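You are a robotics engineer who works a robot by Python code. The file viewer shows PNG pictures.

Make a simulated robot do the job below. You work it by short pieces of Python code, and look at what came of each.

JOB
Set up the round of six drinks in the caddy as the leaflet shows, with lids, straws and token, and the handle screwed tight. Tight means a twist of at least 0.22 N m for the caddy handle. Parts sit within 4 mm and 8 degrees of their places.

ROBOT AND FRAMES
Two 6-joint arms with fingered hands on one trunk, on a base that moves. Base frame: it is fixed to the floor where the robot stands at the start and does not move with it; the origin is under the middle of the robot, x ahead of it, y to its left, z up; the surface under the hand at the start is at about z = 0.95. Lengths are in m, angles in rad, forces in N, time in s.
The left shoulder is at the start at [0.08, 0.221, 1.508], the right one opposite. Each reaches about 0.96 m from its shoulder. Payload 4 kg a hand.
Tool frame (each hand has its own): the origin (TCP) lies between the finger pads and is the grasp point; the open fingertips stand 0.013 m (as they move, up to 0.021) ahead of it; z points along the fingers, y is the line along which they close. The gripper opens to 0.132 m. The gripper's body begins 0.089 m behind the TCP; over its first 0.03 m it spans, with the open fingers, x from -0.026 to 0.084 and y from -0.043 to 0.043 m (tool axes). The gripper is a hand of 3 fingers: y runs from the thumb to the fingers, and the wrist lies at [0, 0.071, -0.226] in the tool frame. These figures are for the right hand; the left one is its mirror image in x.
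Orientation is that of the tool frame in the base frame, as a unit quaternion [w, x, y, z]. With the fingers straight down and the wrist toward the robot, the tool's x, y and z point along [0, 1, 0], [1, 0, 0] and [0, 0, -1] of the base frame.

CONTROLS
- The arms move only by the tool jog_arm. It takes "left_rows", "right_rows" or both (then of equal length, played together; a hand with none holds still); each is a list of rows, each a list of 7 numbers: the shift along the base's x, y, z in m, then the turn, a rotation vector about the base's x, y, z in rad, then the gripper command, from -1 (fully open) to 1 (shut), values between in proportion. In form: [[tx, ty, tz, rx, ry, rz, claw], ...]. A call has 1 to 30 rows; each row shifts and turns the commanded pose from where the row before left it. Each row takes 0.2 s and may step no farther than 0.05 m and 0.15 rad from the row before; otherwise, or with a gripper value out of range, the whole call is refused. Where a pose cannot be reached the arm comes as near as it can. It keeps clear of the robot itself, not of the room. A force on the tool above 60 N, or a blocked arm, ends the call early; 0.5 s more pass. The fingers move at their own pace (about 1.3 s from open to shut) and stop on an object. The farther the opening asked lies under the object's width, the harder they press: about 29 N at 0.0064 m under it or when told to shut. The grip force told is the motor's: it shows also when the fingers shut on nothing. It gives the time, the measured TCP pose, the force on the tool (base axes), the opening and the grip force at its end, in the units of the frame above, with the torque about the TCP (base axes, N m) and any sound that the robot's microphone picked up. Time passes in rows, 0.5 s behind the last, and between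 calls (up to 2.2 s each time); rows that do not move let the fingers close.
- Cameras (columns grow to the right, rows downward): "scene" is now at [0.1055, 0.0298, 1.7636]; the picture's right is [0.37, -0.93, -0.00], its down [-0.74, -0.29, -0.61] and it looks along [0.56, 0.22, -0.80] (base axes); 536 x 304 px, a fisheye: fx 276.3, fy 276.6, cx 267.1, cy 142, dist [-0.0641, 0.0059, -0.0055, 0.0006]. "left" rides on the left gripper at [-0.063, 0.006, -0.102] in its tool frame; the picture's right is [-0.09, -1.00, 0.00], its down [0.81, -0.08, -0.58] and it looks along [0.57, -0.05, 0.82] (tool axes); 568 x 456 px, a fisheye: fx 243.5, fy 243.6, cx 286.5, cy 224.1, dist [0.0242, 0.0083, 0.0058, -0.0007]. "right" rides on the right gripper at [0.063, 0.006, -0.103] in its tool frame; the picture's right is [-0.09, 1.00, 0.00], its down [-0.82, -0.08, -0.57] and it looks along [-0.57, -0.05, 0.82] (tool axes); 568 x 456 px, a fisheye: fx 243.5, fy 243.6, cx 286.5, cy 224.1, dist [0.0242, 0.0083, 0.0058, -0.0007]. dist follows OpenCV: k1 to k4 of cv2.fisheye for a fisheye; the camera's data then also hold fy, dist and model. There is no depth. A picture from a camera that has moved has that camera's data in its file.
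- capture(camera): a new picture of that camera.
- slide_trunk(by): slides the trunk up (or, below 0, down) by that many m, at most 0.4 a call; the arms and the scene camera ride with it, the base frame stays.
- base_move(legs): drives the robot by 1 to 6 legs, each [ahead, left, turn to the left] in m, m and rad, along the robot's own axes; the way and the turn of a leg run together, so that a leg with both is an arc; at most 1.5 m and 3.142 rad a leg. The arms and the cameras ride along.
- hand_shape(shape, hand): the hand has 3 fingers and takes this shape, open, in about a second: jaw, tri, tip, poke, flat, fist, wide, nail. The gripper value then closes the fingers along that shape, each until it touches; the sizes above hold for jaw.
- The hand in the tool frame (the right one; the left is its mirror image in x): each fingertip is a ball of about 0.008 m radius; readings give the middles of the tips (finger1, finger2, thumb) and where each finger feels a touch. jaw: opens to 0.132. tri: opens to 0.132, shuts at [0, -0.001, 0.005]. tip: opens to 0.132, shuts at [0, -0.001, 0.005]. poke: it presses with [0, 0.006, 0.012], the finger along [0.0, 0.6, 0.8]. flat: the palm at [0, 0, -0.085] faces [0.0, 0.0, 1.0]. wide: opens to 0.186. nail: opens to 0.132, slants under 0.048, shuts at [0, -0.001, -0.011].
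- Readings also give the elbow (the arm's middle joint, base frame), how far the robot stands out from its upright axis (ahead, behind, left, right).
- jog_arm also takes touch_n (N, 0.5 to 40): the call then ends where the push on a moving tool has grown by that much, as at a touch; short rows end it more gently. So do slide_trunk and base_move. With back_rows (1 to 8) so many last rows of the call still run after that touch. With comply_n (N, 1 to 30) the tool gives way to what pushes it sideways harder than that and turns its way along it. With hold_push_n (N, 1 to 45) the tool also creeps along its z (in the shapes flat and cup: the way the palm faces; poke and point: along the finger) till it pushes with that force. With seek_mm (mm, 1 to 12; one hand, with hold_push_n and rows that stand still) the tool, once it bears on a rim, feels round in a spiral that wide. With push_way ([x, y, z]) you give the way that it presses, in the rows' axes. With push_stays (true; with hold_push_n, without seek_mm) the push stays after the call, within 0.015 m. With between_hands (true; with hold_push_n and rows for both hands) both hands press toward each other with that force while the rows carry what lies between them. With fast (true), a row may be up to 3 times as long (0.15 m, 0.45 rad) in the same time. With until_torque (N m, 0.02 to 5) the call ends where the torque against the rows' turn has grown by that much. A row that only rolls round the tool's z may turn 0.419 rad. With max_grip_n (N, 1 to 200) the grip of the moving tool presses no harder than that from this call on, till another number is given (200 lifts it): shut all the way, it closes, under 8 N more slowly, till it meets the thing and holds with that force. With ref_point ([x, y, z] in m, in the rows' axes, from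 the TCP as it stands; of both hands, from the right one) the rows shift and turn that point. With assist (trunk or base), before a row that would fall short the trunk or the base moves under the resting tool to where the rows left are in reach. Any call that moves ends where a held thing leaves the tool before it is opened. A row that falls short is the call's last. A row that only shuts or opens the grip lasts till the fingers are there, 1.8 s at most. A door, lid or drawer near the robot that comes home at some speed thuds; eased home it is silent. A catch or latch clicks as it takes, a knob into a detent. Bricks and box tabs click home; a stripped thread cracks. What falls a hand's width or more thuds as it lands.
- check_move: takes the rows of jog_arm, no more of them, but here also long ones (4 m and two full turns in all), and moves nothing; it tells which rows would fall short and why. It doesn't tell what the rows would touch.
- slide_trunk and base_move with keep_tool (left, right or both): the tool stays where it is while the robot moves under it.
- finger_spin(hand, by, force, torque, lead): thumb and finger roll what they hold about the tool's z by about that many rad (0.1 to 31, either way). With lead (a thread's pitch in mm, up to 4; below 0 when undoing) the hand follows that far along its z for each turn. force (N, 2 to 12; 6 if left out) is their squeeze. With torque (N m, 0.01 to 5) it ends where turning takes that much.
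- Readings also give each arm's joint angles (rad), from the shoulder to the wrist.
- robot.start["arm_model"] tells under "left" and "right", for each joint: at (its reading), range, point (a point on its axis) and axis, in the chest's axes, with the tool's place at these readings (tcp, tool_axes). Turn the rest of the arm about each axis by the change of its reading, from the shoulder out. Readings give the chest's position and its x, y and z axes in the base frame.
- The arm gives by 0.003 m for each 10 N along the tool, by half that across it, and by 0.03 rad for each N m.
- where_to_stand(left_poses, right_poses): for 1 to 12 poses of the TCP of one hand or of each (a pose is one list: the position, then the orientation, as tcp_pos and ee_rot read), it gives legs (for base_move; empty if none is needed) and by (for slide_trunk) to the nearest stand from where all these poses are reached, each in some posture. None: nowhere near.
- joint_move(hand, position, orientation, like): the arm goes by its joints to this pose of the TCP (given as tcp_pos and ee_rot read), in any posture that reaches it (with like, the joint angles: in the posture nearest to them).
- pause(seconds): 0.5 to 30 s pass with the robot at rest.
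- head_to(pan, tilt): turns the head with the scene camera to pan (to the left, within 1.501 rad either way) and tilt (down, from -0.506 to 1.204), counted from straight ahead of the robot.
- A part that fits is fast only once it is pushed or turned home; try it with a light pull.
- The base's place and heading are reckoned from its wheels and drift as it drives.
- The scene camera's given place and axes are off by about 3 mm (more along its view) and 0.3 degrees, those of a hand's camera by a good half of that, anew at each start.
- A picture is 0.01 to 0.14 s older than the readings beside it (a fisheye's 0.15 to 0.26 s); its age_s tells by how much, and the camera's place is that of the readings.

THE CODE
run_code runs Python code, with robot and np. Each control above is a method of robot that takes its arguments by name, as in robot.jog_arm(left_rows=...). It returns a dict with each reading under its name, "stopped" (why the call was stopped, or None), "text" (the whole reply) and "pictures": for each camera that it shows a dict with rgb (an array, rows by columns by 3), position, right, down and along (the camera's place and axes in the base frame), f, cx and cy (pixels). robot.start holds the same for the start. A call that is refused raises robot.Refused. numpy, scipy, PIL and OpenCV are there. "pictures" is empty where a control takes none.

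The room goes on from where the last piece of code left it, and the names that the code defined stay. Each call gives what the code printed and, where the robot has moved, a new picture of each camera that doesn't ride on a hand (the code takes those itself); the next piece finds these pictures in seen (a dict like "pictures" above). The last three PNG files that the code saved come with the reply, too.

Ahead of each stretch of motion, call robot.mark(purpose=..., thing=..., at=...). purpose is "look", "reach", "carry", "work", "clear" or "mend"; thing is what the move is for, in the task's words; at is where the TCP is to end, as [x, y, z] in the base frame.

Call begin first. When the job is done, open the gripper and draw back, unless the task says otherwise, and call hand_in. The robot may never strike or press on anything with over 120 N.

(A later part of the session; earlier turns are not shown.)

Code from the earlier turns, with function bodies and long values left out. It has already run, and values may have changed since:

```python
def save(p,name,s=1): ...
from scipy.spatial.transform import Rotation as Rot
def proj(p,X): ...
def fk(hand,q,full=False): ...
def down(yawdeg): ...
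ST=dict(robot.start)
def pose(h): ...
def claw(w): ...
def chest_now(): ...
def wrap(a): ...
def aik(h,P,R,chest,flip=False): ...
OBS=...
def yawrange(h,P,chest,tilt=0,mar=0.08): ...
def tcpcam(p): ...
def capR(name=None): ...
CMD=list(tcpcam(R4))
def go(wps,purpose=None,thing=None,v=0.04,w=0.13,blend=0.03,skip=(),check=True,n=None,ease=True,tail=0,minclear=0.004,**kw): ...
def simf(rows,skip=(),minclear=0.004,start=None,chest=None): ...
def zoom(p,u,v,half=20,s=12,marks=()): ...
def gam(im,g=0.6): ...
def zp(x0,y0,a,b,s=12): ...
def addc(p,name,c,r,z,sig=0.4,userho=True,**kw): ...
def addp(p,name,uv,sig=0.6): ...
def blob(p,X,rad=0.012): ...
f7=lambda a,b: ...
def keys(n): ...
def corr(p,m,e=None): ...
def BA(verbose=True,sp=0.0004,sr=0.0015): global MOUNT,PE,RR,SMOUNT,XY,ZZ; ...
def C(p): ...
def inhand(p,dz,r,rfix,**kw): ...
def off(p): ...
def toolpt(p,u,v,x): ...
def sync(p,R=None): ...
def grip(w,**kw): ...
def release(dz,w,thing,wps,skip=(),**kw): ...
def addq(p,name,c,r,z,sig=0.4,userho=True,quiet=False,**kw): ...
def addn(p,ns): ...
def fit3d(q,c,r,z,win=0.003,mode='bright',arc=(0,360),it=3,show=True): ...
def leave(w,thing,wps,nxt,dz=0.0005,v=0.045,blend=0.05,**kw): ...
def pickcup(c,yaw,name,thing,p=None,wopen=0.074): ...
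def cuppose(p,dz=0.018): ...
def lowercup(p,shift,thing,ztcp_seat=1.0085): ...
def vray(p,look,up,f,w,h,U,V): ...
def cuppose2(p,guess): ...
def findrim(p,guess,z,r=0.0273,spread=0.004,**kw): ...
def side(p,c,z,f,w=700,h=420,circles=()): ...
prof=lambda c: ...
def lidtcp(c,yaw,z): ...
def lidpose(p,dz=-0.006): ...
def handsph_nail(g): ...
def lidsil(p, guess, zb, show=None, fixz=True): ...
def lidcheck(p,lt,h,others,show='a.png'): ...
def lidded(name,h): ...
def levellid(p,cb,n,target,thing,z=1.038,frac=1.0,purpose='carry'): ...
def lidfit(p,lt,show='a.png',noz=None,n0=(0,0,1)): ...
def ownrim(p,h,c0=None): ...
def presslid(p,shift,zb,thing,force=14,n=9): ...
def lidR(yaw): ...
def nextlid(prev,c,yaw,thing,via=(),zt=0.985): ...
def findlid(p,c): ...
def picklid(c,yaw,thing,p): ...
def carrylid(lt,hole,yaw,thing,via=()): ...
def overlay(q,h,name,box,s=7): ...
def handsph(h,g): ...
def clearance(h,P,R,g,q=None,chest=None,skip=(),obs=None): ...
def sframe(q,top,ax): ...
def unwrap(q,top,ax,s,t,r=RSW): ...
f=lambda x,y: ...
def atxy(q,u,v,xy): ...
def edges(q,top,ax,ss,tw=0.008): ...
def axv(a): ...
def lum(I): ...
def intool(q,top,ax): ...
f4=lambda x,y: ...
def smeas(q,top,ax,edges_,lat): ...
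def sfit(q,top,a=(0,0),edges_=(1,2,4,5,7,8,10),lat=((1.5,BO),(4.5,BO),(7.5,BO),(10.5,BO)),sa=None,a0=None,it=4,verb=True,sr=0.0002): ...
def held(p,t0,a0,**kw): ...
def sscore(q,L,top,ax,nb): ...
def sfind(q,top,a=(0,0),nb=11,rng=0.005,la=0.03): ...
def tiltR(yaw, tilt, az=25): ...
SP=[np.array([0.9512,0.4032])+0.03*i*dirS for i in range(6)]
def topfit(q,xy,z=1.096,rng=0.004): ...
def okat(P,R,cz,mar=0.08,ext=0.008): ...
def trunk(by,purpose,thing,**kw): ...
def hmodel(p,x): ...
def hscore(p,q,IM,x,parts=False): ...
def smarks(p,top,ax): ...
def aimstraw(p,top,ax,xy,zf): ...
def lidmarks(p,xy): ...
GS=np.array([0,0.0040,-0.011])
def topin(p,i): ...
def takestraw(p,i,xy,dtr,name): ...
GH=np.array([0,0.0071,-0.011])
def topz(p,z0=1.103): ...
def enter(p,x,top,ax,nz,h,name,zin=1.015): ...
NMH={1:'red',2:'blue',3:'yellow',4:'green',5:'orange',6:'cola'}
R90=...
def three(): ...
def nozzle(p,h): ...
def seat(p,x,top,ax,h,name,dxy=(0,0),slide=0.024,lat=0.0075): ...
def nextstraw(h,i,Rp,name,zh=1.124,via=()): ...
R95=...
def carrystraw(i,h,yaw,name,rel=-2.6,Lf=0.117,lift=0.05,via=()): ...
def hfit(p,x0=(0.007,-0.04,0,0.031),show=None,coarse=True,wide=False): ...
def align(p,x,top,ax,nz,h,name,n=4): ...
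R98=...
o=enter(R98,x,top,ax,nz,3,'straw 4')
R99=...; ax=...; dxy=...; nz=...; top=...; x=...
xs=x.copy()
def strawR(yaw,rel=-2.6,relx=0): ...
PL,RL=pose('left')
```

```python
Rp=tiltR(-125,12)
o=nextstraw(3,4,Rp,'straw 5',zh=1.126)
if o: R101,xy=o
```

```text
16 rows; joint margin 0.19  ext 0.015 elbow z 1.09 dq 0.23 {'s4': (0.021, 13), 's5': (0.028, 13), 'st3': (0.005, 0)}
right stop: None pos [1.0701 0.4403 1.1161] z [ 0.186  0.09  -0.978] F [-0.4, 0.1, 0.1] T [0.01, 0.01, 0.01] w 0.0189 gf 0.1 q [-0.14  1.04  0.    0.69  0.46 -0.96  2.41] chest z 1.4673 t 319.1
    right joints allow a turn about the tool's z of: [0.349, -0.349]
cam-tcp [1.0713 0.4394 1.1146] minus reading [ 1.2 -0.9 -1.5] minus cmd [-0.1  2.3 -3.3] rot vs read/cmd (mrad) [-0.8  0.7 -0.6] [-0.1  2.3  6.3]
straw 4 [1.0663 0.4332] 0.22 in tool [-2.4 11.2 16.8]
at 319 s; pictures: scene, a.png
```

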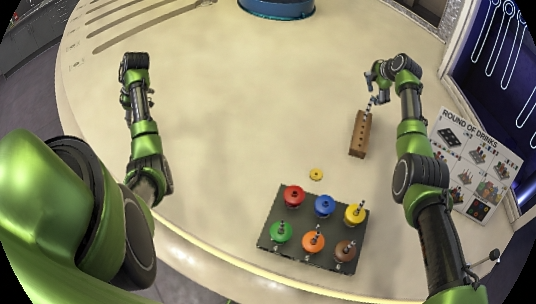

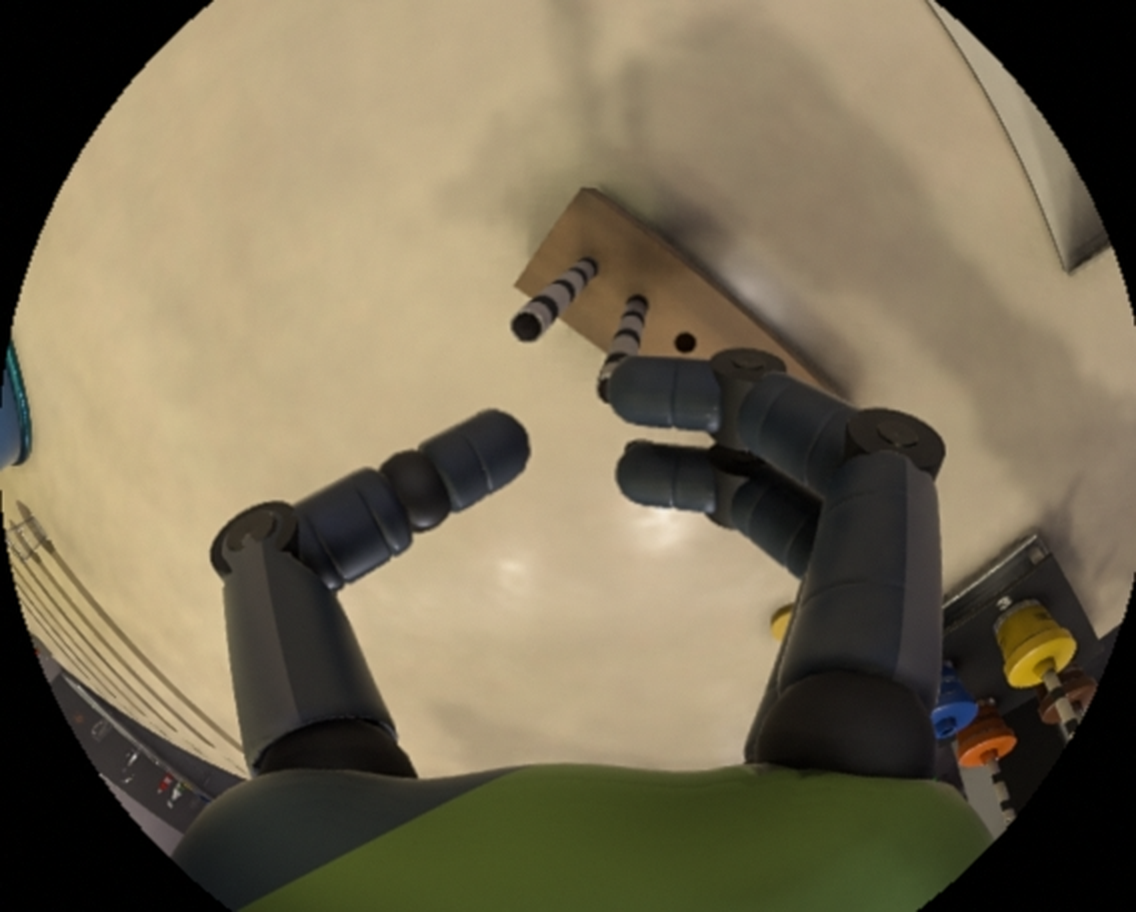

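```python
a4=topin(R95,4); a5=topin(R95,5); b4=topin(R90,4); b5=topin(R90,5); c5=topin(R101,5)
d45=((a5-a4)+(b5-b4))/2; print(a5-a4,b5-b4); xy4=c5-d45; print(xy4,xy)
q=C(R101); m=proj(q,np.r_[xy4,1.096]+0.005*np.array([[np.cos(a),np.sin(a),0] for a in np.arange(0,6.28,0.4)]))
gam(zoom(R101,300,175,40,10,marks=m)).save('a.png')
```

```text
straw 4 [1.0676 0.4339] 0.46 in tool [ 19.  -13.3  21. ]
straw 5 [1.0957 0.4414] 0.43 in tool [ 39.5 -33.7  24.4]
straw 4 [1.0644 0.4327] 0.45 in tool [ 42.6 -36.3  17. ]
straw 5 [1.0923 0.4407] 0.4 in tool [ 62.9 -57.1  18. ]
straw 5 [1.0946 0.4401] 0.43 in tool [ 16.7 -10.   22.6]
[0.0281 0.0075] [0.0279 0.008 ]
[1.0666 0.4323] [1.0663 0.4332]
at 319 s; pictures: a.png
```

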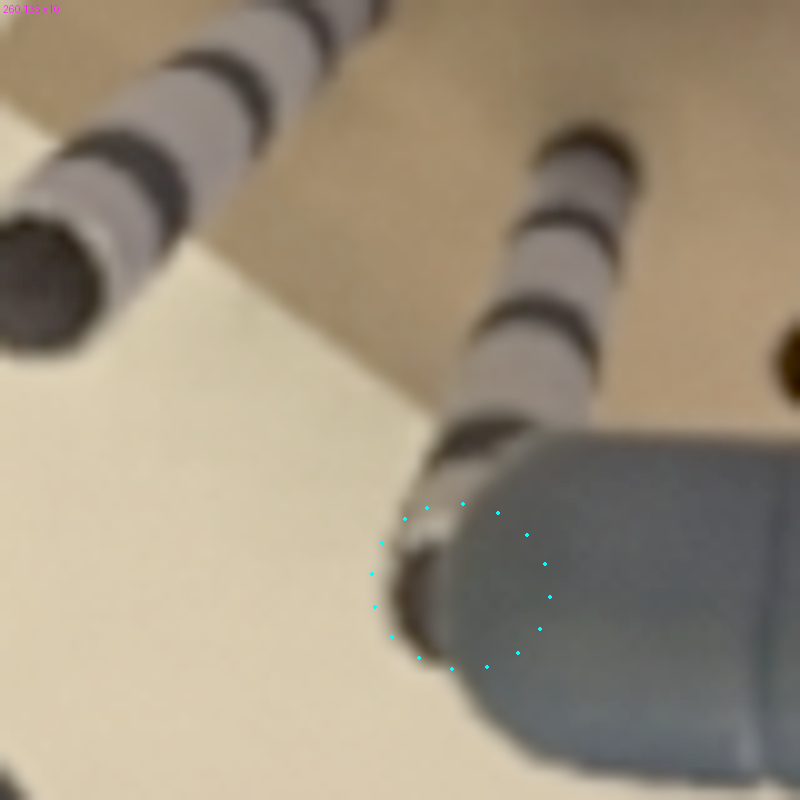

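```python
ZT_S=1.0935
def topin(p,i,c=None):
    q=C(p); xy,scv=topfit(q,SP[i] if c is None else c,z=ZT_S); P,R=tcpcam(p); print('straw',i,xy.round(4),round(scv,2),'in tool',(R.T@(np.r_[xy,ZT_S]-P)*1e3).round(1)); return xy
a4=topin(R95,4); a5=topin(R95,5); c5=topin(R101,5); xy4=c5-(a5-a4)+0.0004*CMD[1][:2,1]; print(xy4,a5-a4)
ZG=1.071
ST['right_touch']=None
R102=takestraw(R101,4,xy4,-0.034,'straw 5'); save(R102,'a.png',2); three()
```

```text
straw 4 [1.0669 0.4346] 0.46 in tool [ 17.9 -13.3  23.4]
straw 5 [1.0959 0.4424] 0.43 in tool [ 39.1 -34.4  27. ]
straw 5 [1.0945 0.441 ] 0.43 in tool [ 15.8 -10.3  25.1]
[1.0653 0.4329] [0.029  0.0078]
arm [ -1.8  -2.3 -19.7]
3 rows; joint margin 0.59  ext 0.015 elbow z 1.31 dq 0.02 {'s5': (0.012, 2)}
right stop: None pos [1.0685 0.4377 1.0977] z [ 0.186  0.09  -0.978] F [0.2, 0.5, 0.3] T [-0.01, -0.03, -0.04] w 0.0167 gf 0.1 q [-0.14  1.01  0.    0.68  0.47 -0.93  2.39] chest z 1.4673 t 320.0
    right joints allow a turn about the tool's z of: [0.349, -0.349]
right stop: None pos [1.0684 0.4363 1.0639] z [ 0.187  0.092 -0.978] F [-0.5, -0.2, -0.5] T [0.0, 0.01, 0.03] w 0.0167 gf 0.0 q [-0.14  1.01  0.    0.68  0.47 -0.93  2.39] chest z 1.4338 t 321.2
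right stop: None pos [1.0688 0.4378 1.0639] z [ 0.186  0.09  -0.978] F [0.3, 0.4, -1.3] T [-0.01, 0.03, -0.02] w 0.0001 gf 2.3 q [-0.14  1.01  0.    0.68  0.47 -0.93  2.39] chest z 1.4337 t 322.6
    right joints allow a turn about the tool's z of: [0.349, -0.349] | right_touch: [[0.0051, 0.0056, -0.0119], [-0.0045, 0.0075, -0.0118], [0.0012, 0.0012, -0.0136]]
cam-tcp [1.0693 0.4365 1.0624] minus reading [ 0.5 -1.3 -1.5] minus cmd [-0.3  1.7 -1.9] rot vs read/cmd (mrad) [ 0.5 -0.3  0.4] [1.1 1.3 7.3]
[[ 12.2   4.9 -10.9]
 [-12.6   5.7 -10.6]
 [  0.   -5.3 -12.6]]
touch [[0.0051, 0.0056, -0.0119], [-0.0045, 0.0075, -0.0118], [0.0012, 0.0012, -0.0136]]
at 323 s; pictures: scene, a.png
```

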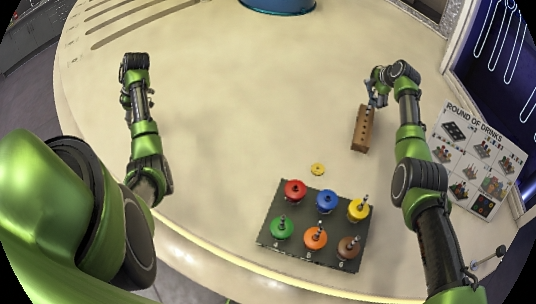

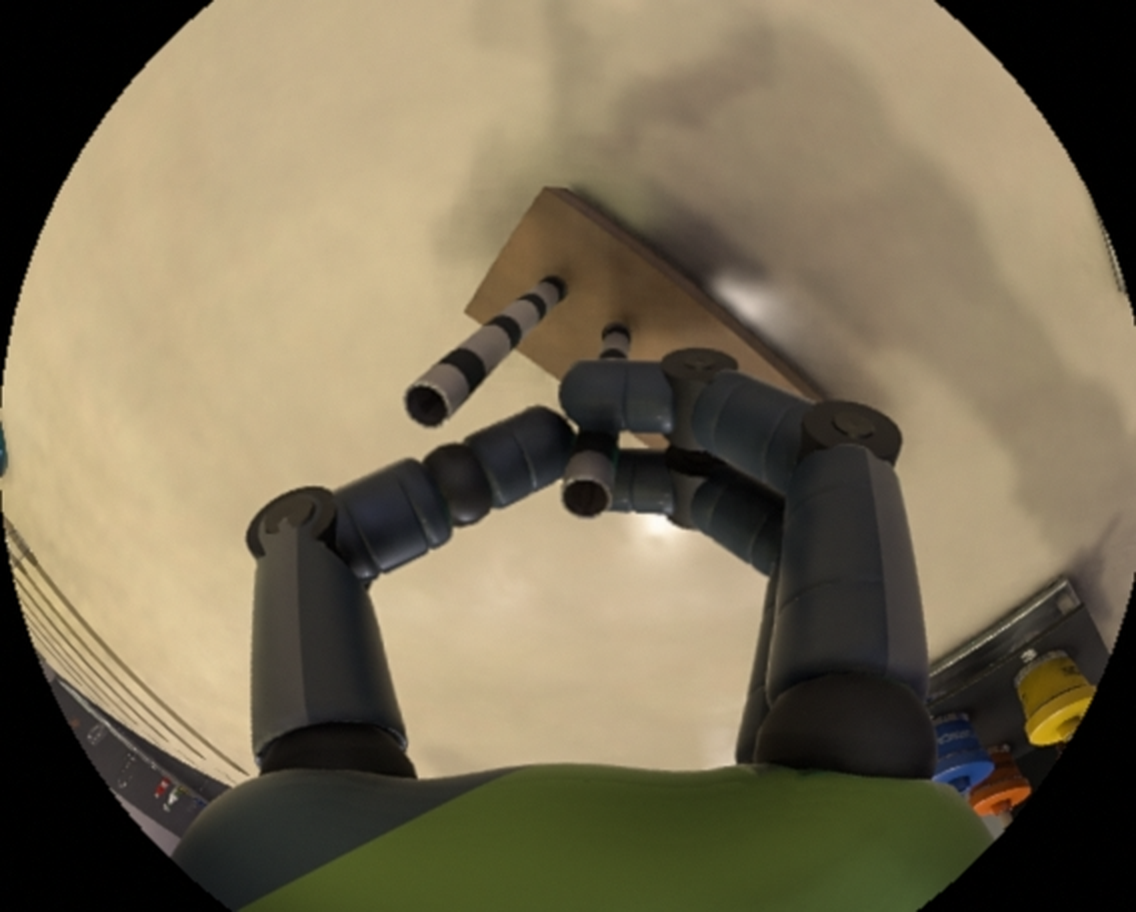

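```python
def carry2(i,h,yaw,name,rel,relx,tr,Lf=0.118):
    r=trunk(tr,'carry',name)
    if r['stopped']: return None
    OBS.pop('s%d'%i,None)
    p=capR('b.png'); x,top,ax=hfit(p,(0.007,np.radians(rel),np.radians(relx),0.021),wide=True)
    if not three(): return None
    return p,x,top,ax
def carry3(h,yaw,name,x):
    Rh=strawR(yaw,np.degrees(x[1])-1.0,np.degrees(x[2])); tgt=np.r_[XY['H%d'%h],1.050+0.14-x[3]]-Rh@GH-[0.0005,0.001,-0.001]
    P0=CMD[0]; R0=CMD[1]; u=(tgt-P0); u[2]=0; u/=np.linalg.norm(u)
    wps=[(P0+[0,0,0.012]+0.004*u,R0,1.0),(np.r_[(P0+0.10*u)[:2],tgt[2]],Rot.from_rotvec(0.5*Rot.from_matrix(Rh@R0.T).as_rotvec()).as_matrix()@R0,1.0),(tgt-0.05*u+[0,0,0.006],Rh,1.0),(tgt,Rh,1.0)]
    r=go(wps,'carry',name,blend=0.012,tail=3,minclear=0.003)
    if r is None: return None
    p=capR(); x,top,ax=hfit(p,x,wide=True); nz=nozzle(p,h); print('foot to nozzle',((nz-(top+0.14*ax)[:2])*1e3).round(1))
    gam(zoom(p,296,195,75,6,marks=np.r_[smarks(p,top,ax),lidmarks(p,nz)])).save('a.png')
    return p,x,top,ax,nz
o=carry2(4,2,-115,'straw 5',5,-6,0.05)
if o:
    R103,x,top,ax=o
    gam(zoom(R103,296,195,75,6,marks=smarks(R103,top,ax))).save('a.png')
```

```text
right stop: None pos [1.0675 0.4369 1.1135] z [ 0.186  0.09  -0.978] F [-0.1, 0.5, 0.1] T [-0.01, 0.01, 0.02] w 0.0001 gf 1.8 q [-0.14  1.02  0.    0.69  0.47 -0.93  2.39] chest z 1.4816 t 324.0
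    right_touch: [[0.0048, 0.0066, -0.012], [-0.0052, 0.0066, -0.0112], [-0.0005, 0.0012, -0.0134]]
cam-tcp [1.0706 0.4371 1.1116] minus reading [ 3.1  0.2 -1.9] minus cmd [ 1.   2.3 -2.7] rot vs read/cmd (mrad) [ 0.   0.1 -0.4] [0.7 1.7 6.5]
held: y0 6.9 mm, tilt y 5.88 x -4.26 deg, top 22.6 mm above tips [2.53 0.68 0.6 ] foot [1.0727 0.4362 1.0041] axis [ 0.069  0.048 -0.996]
touch [[0.0048, 0.0066, -0.012], [-0.0052, 0.0066, -0.0112], [-0.0005, 0.0012, -0.0134]]
at 324 s; pictures: scene, b.png, a.png
```

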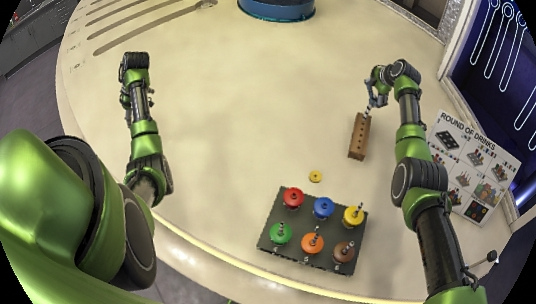

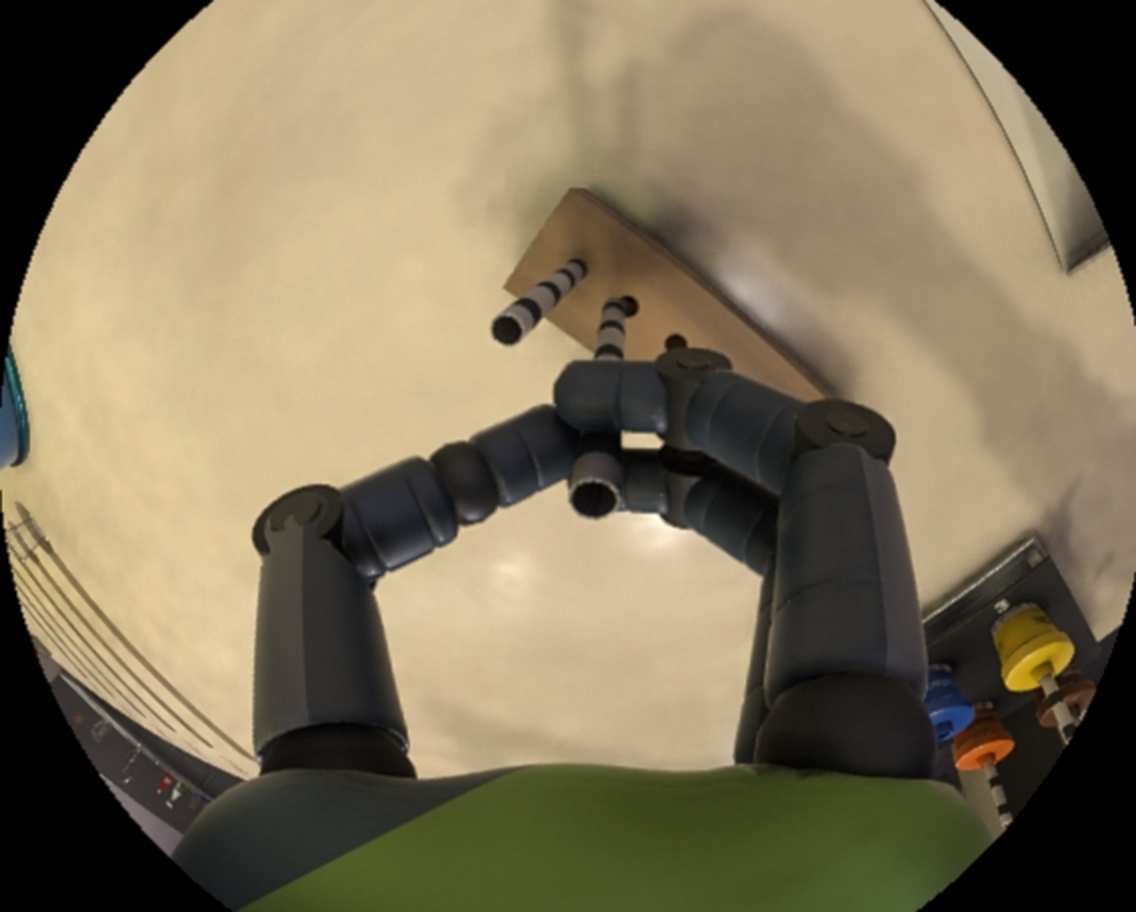

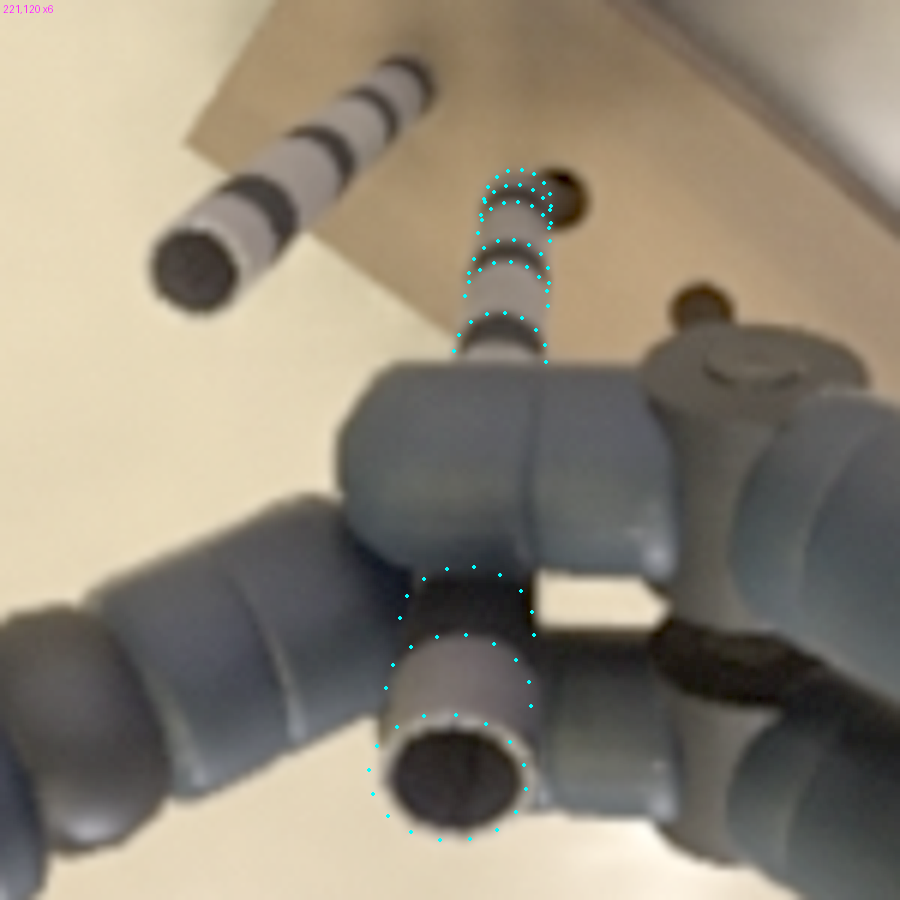

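```python
x5=x.copy(); x5[1]-=np.radians(1.0)
o=carry3(2,-115,'straw 5',x5)
if o: R104,x,top,ax,nz=o; save(R104,'b.png',2)
```

```text
15 rows; joint margin 0.17  ext 0.028 elbow z 1.12 dq 0.26 {}
right stop: None pos [0.6646 0.3996 1.1569] z [ 0.097  0.034 -0.995] F [-0.5, -0.1, -0.4] T [0.05, 0.0, -0.02] w 0.0001 gf 2.1 q [-0.46  0.21  0.    2.31  0.24 -1.77  2.83] chest z 1.4819 t 327.8
    right joints allow a turn about the tool's z of: [0.175, -0.698] | right_touch: [[0.0046, 0.0052, -0.0123], [-0.005, 0.0056, -0.0113], [-0.001, 0.0006, -0.0124]]
cam-tcp [0.6663 0.3988 1.1568] minus reading [ 1.7 -0.8 -0.1] minus cmd [-1.6 -0.2 -1.2] rot vs read/cmd (mrad) [-0.3 -0.1 -0.5] [ 3.4 -1.8  1.9]
held: y0 7.2 mm, tilt y 3.93 x -3.50 deg, top 22.6 mm above tips [2.85 0.62 0.6 ] foot [0.6639 0.3916 1.0498] axis [ 0.014 -0.003 -1.   ]
nozzle 2 by outline [0.6651 0.3928] r 0.0301 res 0.00036 by ring [0.6651 0.3929] 0.0077 -> [0.6651 0.3929] [ 0.6 -0.4]
foot to nozzle [1.2 1.3]
at 328 s; pictures: scene, a.png, b.png
```

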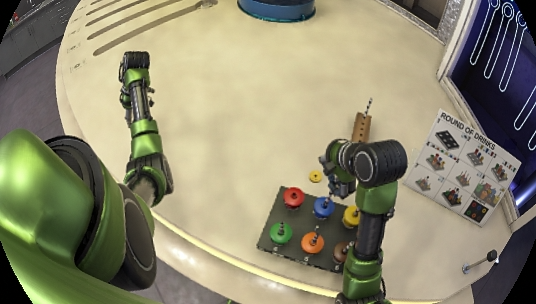

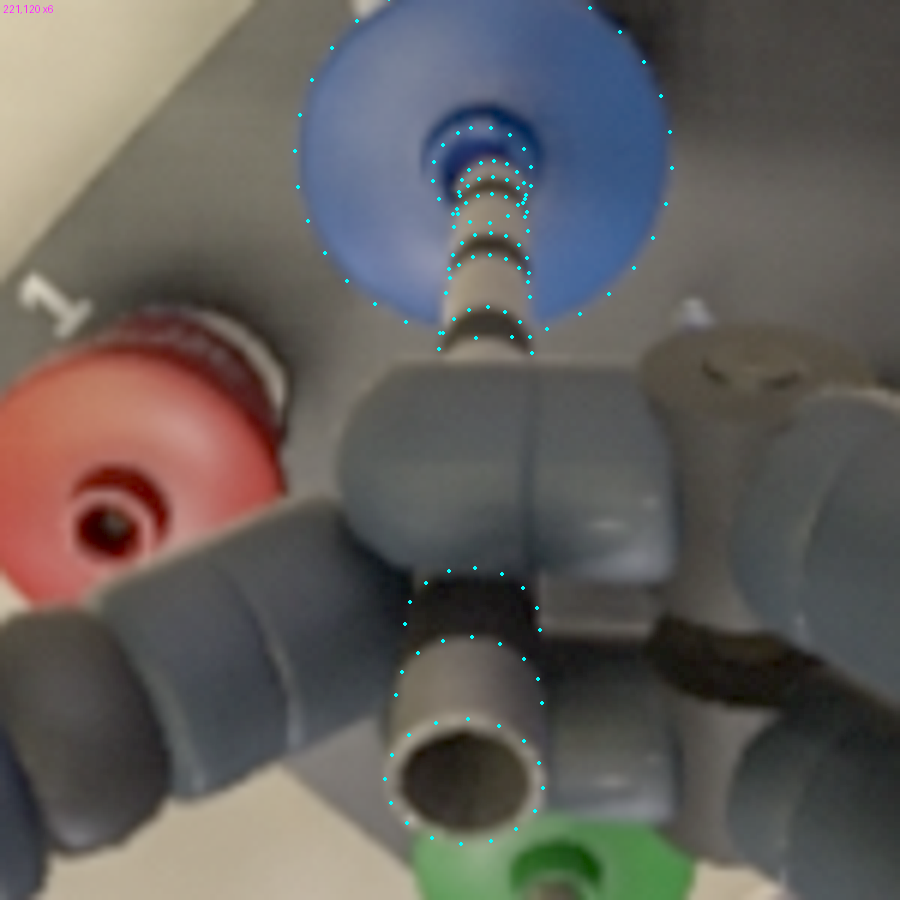

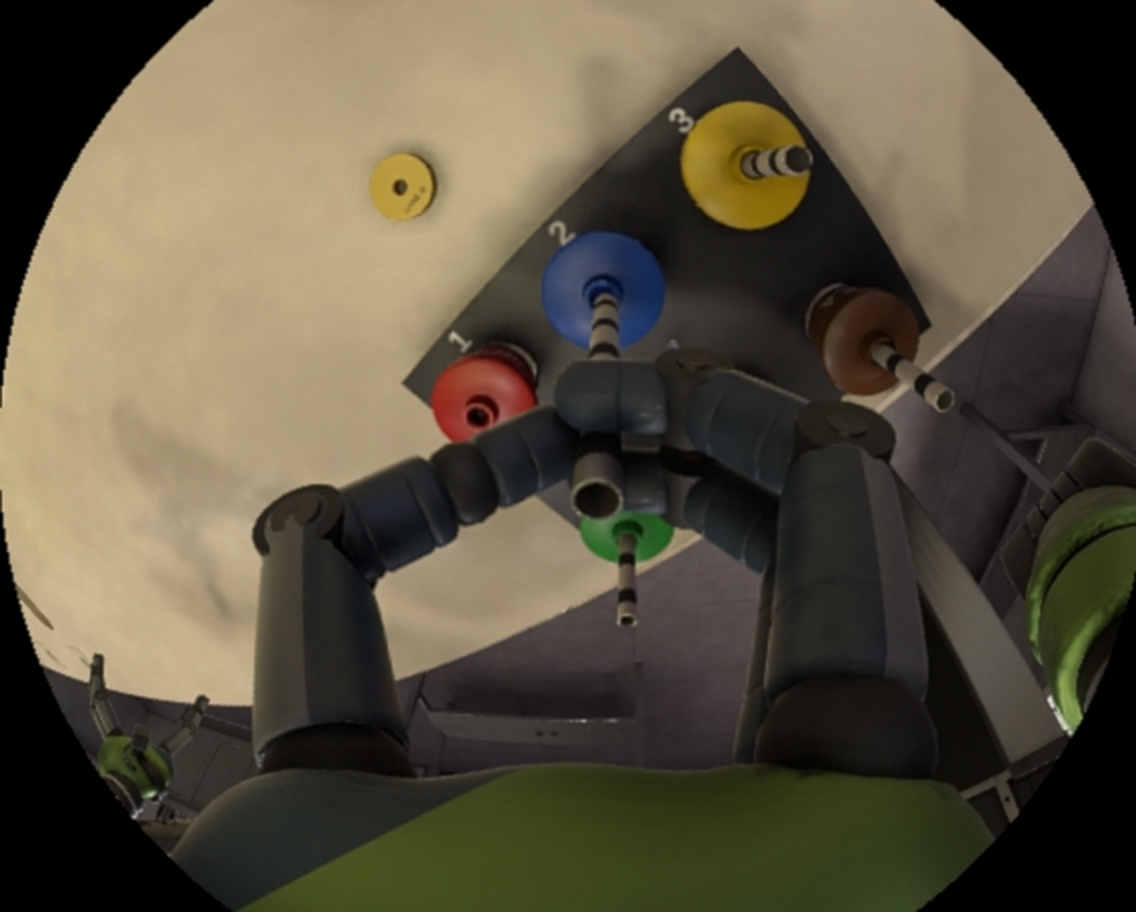

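```python
o=enter(R104,x,top,ax,nz+0.0005*CMD[1][:2,1]-0.0002*CMD[1][:2,0],2,'straw 5')
if o:
    R105,x,top,ax=o; nz=nozzle(R105,2); g=top+ax*x[3]; dxy=nz-g[:2]; print('grip to nozzle',dxy*1e3,R105['tips']*1e3)
```

```text
9 rows; joint margin 0.17  ext 0.339 elbow z 1.12 dq 0.03 {}
right stop: None pos [0.6695 0.3999 1.1221] z [ 0.084  0.03  -0.996] F [0.0, 0.1, 0.5] T [-0.01, -0.01, 0.01] w 0.0001 gf 1.7 q [-0.45  0.14  0.    2.26  0.26 -1.66  2.8 ] chest z 1.4819 t 329.9
    right joints allow a turn about the tool's z of: [0.175, -0.873] | right_touch: [[0.005, 0.0058, -0.0118], [-0.0053, 0.006, -0.0112], [0.0, 0.0009, -0.0121]]
cam-tcp [0.6704 0.3999 1.1208] minus reading [ 0.9 -0.  -1.3] minus cmd [ 0.2  0.2 -2.3] rot vs read/cmd (mrad) [ 2.2  0.6 -2.9] [-0.3 -1.7 -0.1]
held: y0 7.3 mm, tilt y 3.47 x -4.45 deg, top 22.3 mm above tips [2.17 0.67 0.6 ] foot [0.6651 0.3942 1.0136] axis [-0.012  0.01  -1.   ]
slid -0.3 mm
nozzle 2 by outline [0.6664 0.3928] r 0.0294 res 0.00045 by ring [0.666 0.393] 0.0078 -> [0.6662 0.3929] [ 1.8 -0.3]
grip to nozzle [-0.2513 -0.0464] [[ 12.2   4.9 -10.9]
 [-12.6   5.7 -10.6]
 [  0.   -5.3 -12.6]]
at 330 s; pictures: scene, a.png
```

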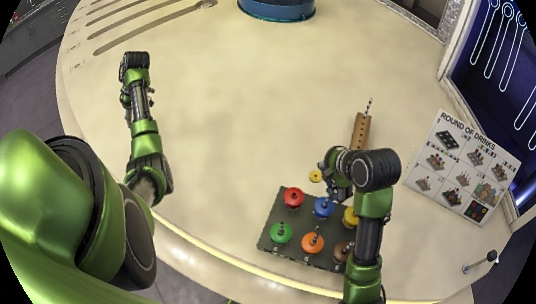

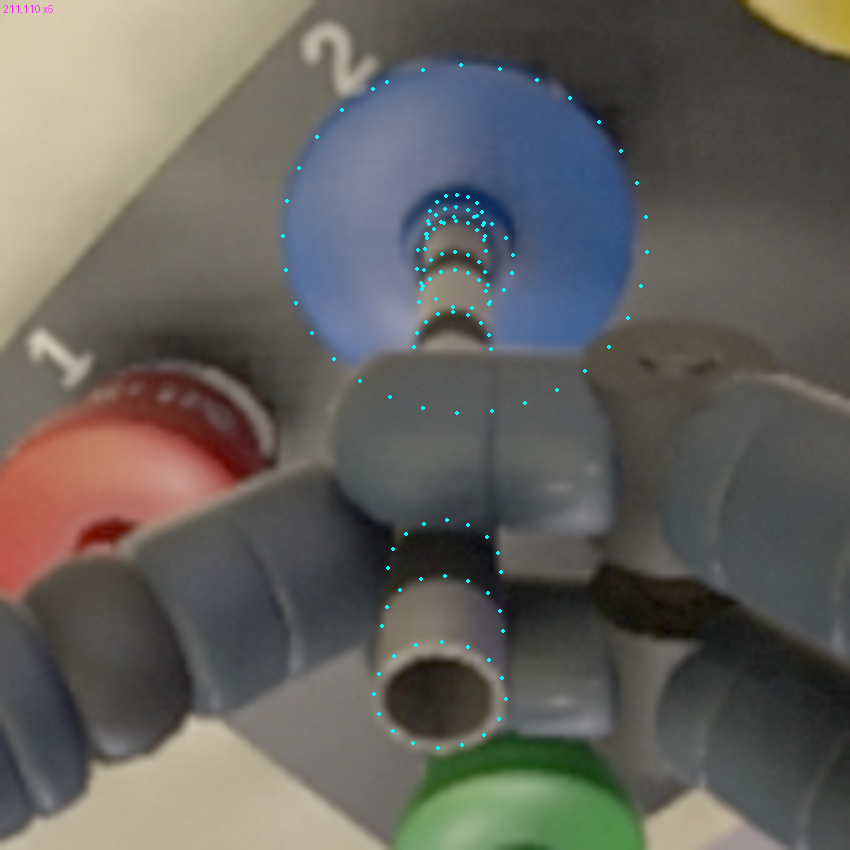

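```python
R106=seat(R105,x,top,ax,2,'straw 5',dxy=dxy)
for tl,y in ((16,-140),(17,-140),(18,-140),(18,-135),(20,-135),(20,-140)):
    R=tiltR(y,tl,az=25); P=np.r_[1.0955,0.4418,1.071]-R@GS
    cs=[c for c in np.arange(1.30,1.585,0.005) if okat(P,R,c)]
    ch=list(chest_now()); ch[2]=max(cs); s=aik('right',P,R,ch)
    print(tl,y,round(max(cs),3),s[0].round(2),round(s[1],2))
```

```text
14 rows; joint margin 0.21  ext 0.305 elbow z 1.11 dq 0.05 {}
right stop: None pos [0.6667 0.4005 1.0458] z [ 0.085  0.032 -0.996] F [0.3, -0.1, -0.4] T [-0.01, 0.0, -0.04] w 0.0076 gf 0.0 q [-0.46  0.02  0.    2.15  0.26 -1.43  2.74] chest z 1.4819 t 332.8
    right joints allow a turn about the tool's z of: [0.175, -1.047]
cam-tcp [0.6671 0.3993 1.0443] minus reading [ 0.4 -1.2 -1.5] minus cmd [-2.6  0.4 -2.7] rot vs read/cmd (mrad) [ 0.2 -0.1  0.7] [-0.3 -2.8  3.2]
[[ 12.6  11.8 -10.9]
 [-13.   12.  -10.9]
 [ -0.1 -13.6 -12.5]] touch None
16 -140 1.385 [-0.16  1.14  0.    0.52  0.29 -0.73  2.7 ] 0.3
17 -140 1.4 [-0.16  1.12  0.    0.52  0.31 -0.69  2.68] 0.32
18 -140 1.415 [-0.16  1.1   0.    0.52  0.33 -0.65  2.66] 0.34
18 -135 1.405 [-0.15  1.11  0.    0.52  0.4  -0.7   2.53] 0.47
20 -135 1.43 [-0.15  1.07  0.    0.51  0.45 -0.62  2.47] 0.48
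20 -140 1.435 [-0.16  1.06  0.    0.52  0.36 -0.58  2.62] 0.38
at 333 s; pictures: scene, a.png
```

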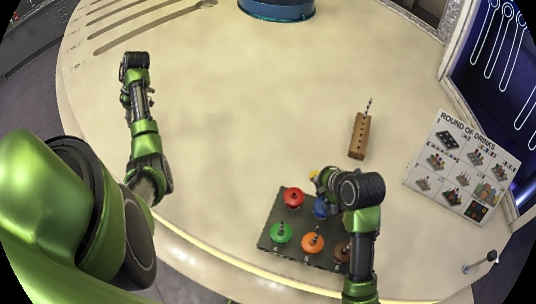

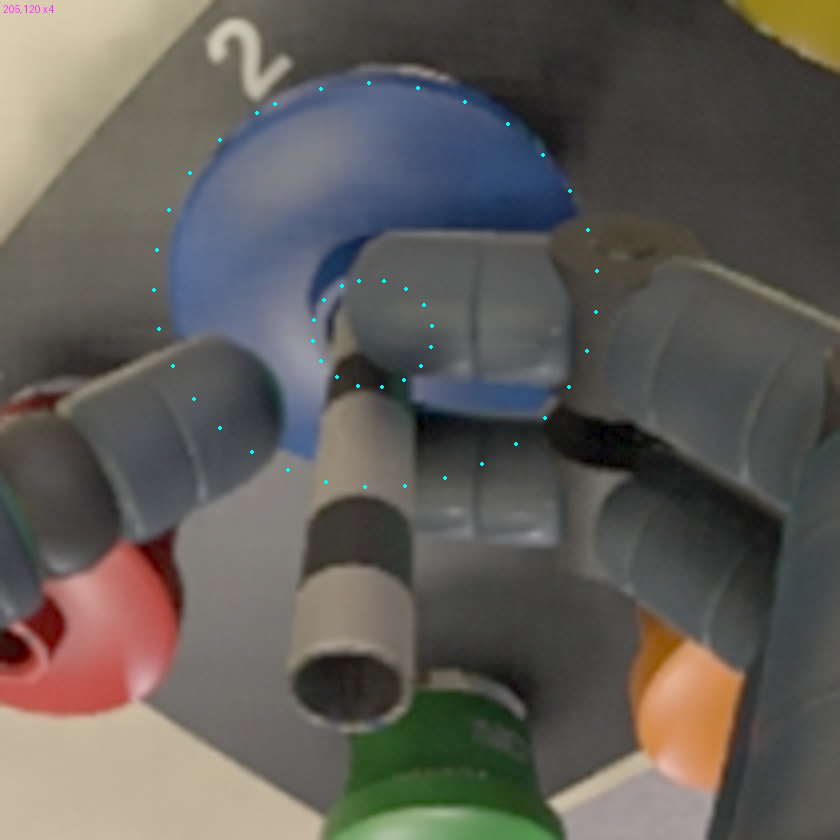

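```python
SP[5]=np.array([1.0955,0.4418]); OBS['s5']=(1.0955,0.4418,0.005,1.094)
def nextstraw(h,i,Rp,name,zh=1.124,via=(),wo=0.018):
    OBS['st%d'%h]=(XY['H%d'%h][0],XY['H%d'%h][1],0.005,1.104)
    ey=CMD[1][:,1]*[1,1,0]; ey/=np.linalg.norm(ey); P0=CMD[0]+0.001*ey
    hov=np.r_[SP[i],zh]-Rp@GS-[0.0,0.002,-0.002]
    u=hov-P0; u[2]=0; u/=np.linalg.norm(u)
    wps=[(P0+[0,0,0.008],CMD[1],claw(0.022)),(np.r_[P0[:2],1.130],CMD[1],claw(0.022)),*via,(hov-0.06*u+[0,0,0.006],Rp,claw(wo)),(hov,Rp,claw(wo))]
    sk=(NMH[h],NMH[h]+'_n')
    r=go(wps,'reach',name,blend=0.02,skip=sk,minclear=-0.003,tail=2)
    if r is None: return None
    p=capR('a.png'); return p,topin(p,i)
Rp=tiltR(-138,19.5)
o=nextstraw(2,5,Rp,'straw 6',zh=1.142,wo=0.038)
if o: R107,xy=o
```

```text
17 rows; joint margin 0.20  ext 0.014 elbow z 1.11 dq 0.22 {'st2': (0.003, 0)}
right stop: None pos [1.103  0.4452 1.1342] z [ 0.303  0.14  -0.943] F [-0.3, 1.6, 0.8] T [-0.02, 0.0, 0.01] w 0.0368 gf 0.1 q [-0.15  1.02  0.    0.68  0.35 -0.72  2.62] chest z 1.4813 t 337.3
    right joints allow a turn about the tool's z of: [0.175, -0.524]
cam-tcp [1.1028 0.4447 1.1343] minus reading [-0.2 -0.5  0.1] minus cmd [ 1.2  0.7 -0.7] rot vs read/cmd (mrad) [1.  0.1 0.3] [-1.7 -1.2  3.8]
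straw 5 [1.0947 0.4436] 0.44 in tool [-8.6 19.3 35.8]
at 337 s; pictures: scene, a.png
```

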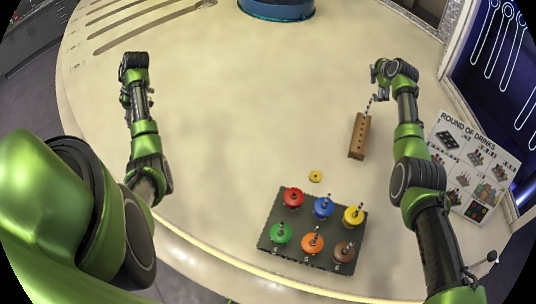

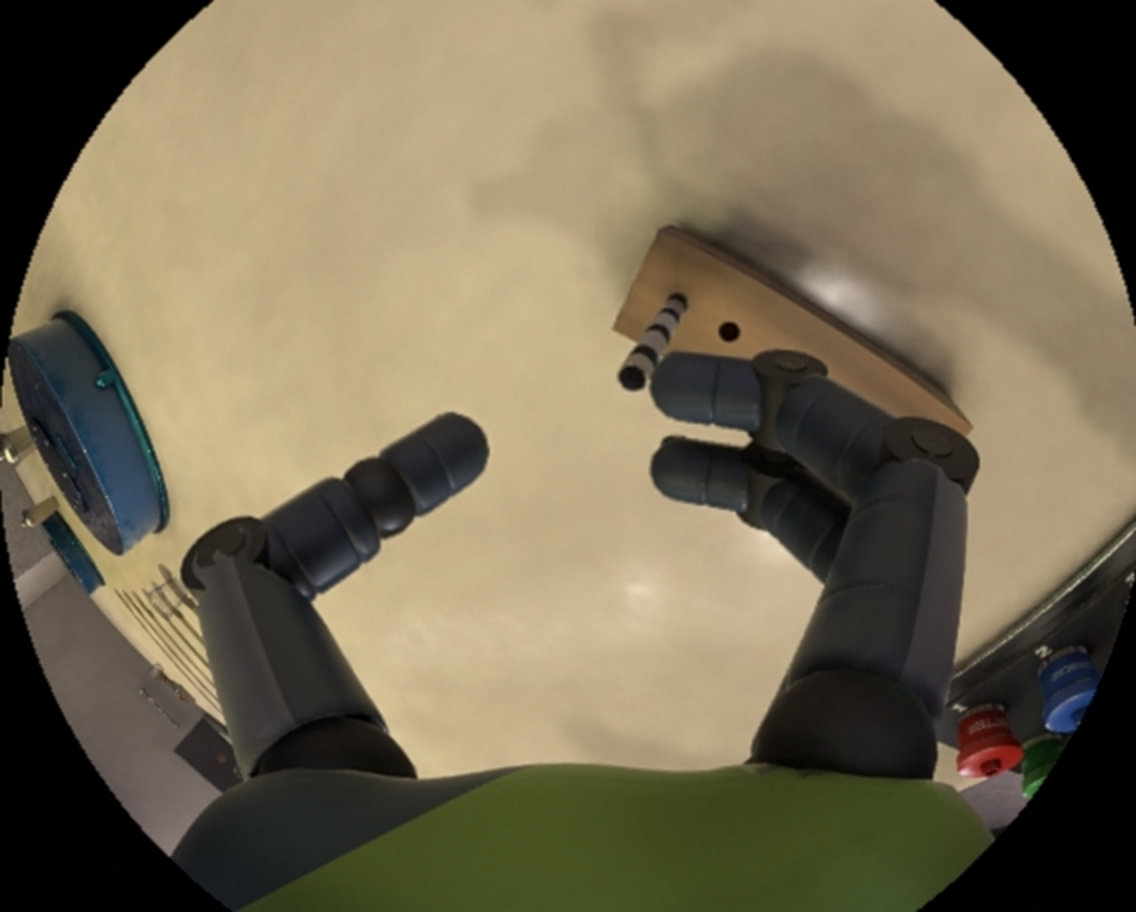

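```python
ST['right_touch']=None
R108=takestraw(R107,5,xy,-0.061,'straw 6'); save(R108,'a.png',2)
if three():
    o=carry2(5,1,-105,'straw 6',10,-5,0.055)
    if o:
        R109,x,top,ax=o
        gam(zoom(R109,296,195,75,6,marks=smarks(R109,top,ax))).save('c.png')
```

```text
arm [ -2.    3.1 -11.3]
3 rows; joint margin 0.39  ext 0.014 elbow z 1.32 dq 0.02 {}
right stop: None pos [1.0986 0.4492 1.1228] z [ 0.302  0.14  -0.943] F [-0.2, 0.4, 0.0] T [-0.03, -0.01, 0.02] w 0.0213 gf 2.4 q [-0.16  1.02  0.    0.66  0.35 -0.7   2.62] chest z 1.4813 t 338.4
    right joints allow a turn about the tool's z of: [0.175, -0.349]
right stop: None pos [1.0987 0.4481 1.0627] z [ 0.303  0.14  -0.943] F [0.8, 0.1, -0.4] T [-0.01, 0.01, -0.01] w 0.0159 gf 0.0 q [-0.16  1.01  0.    0.66  0.35 -0.69  2.62] chest z 1.4216 t 339.7
right stop: None pos [1.0994 0.4482 1.0627] z [ 0.303  0.14  -0.943] F [0.0, 0.3, -0.2] T [0.0, 0.0, 0.03] w 0.0008 gf 1.7 q [-0.16  1.02  0.    0.66  0.35 -0.69  2.62] chest z 1.4217 t 340.9
    right joints allow a turn about the tool's z of: [0.175, -0.349] | right_touch: [[0.0057, 0.007, -0.0112], [-0.0051, 0.0066, -0.0099], [0.0, -0.001, -0.0156]]
cam-tcp [1.1006 0.4481 1.0617] minus reading [ 1.2 -0.1 -1. ] minus cmd [ 1.   1.1 -0.8] rot vs read/cmd (mrad) [-0.6 -0.9  1.6] [-3.3 -2.2  5. ]
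[[ 11.5   7.7 -11. ]
 [-12.2   7.  -10.6]
 [  0.4  -8.4 -12.9]]
touch [[0.0057, 0.007, -0.0112], [-0.0051, 0.0066, -0.0099], [0.0, -0.001, -0.0156]]
right stop: None pos [1.0983 0.4495 1.1161] z [ 0.302  0.138 -0.943] F [0.3, -0.9, 0.9] T [-0.01, 0.03, 0.01] w 0.0 gf 2.2 q [-0.16  1.01  0.    0.67  0.35 -0.7   2.62] chest z 1.4749 t 342.2
    right_touch: [[0.005, 0.0067, -0.0111], [-0.0042, 0.0055, -0.0111], [-0.0002, 0.0016, -0.0129]]
cam-tcp [1.1001 0.4506 1.116 ] minus reading [ 1.8  1.1 -0.1] minus cmd [ 0.5  3.6 -1.6] rot vs read/cmd (mrad) [ 1.6  1.1 -1.5] [-3.4  0.6  4.4]
held: y0 6.2 mm, tilt y 5.59 x -0.49 deg, top 24.5 mm above tips [2.75 0.9  0.6 ] foot [1.1187 0.4545 1.0123] axis [ 0.227  0.082 -0.97 ]
touch [[0.005, 0.0067, -0.0111], [-0.0042, 0.0055, -0.0111], [-0.0002, 0.0016, -0.0129]]
at 342 s; pictures: scene, a.png, b.png, c.png
```

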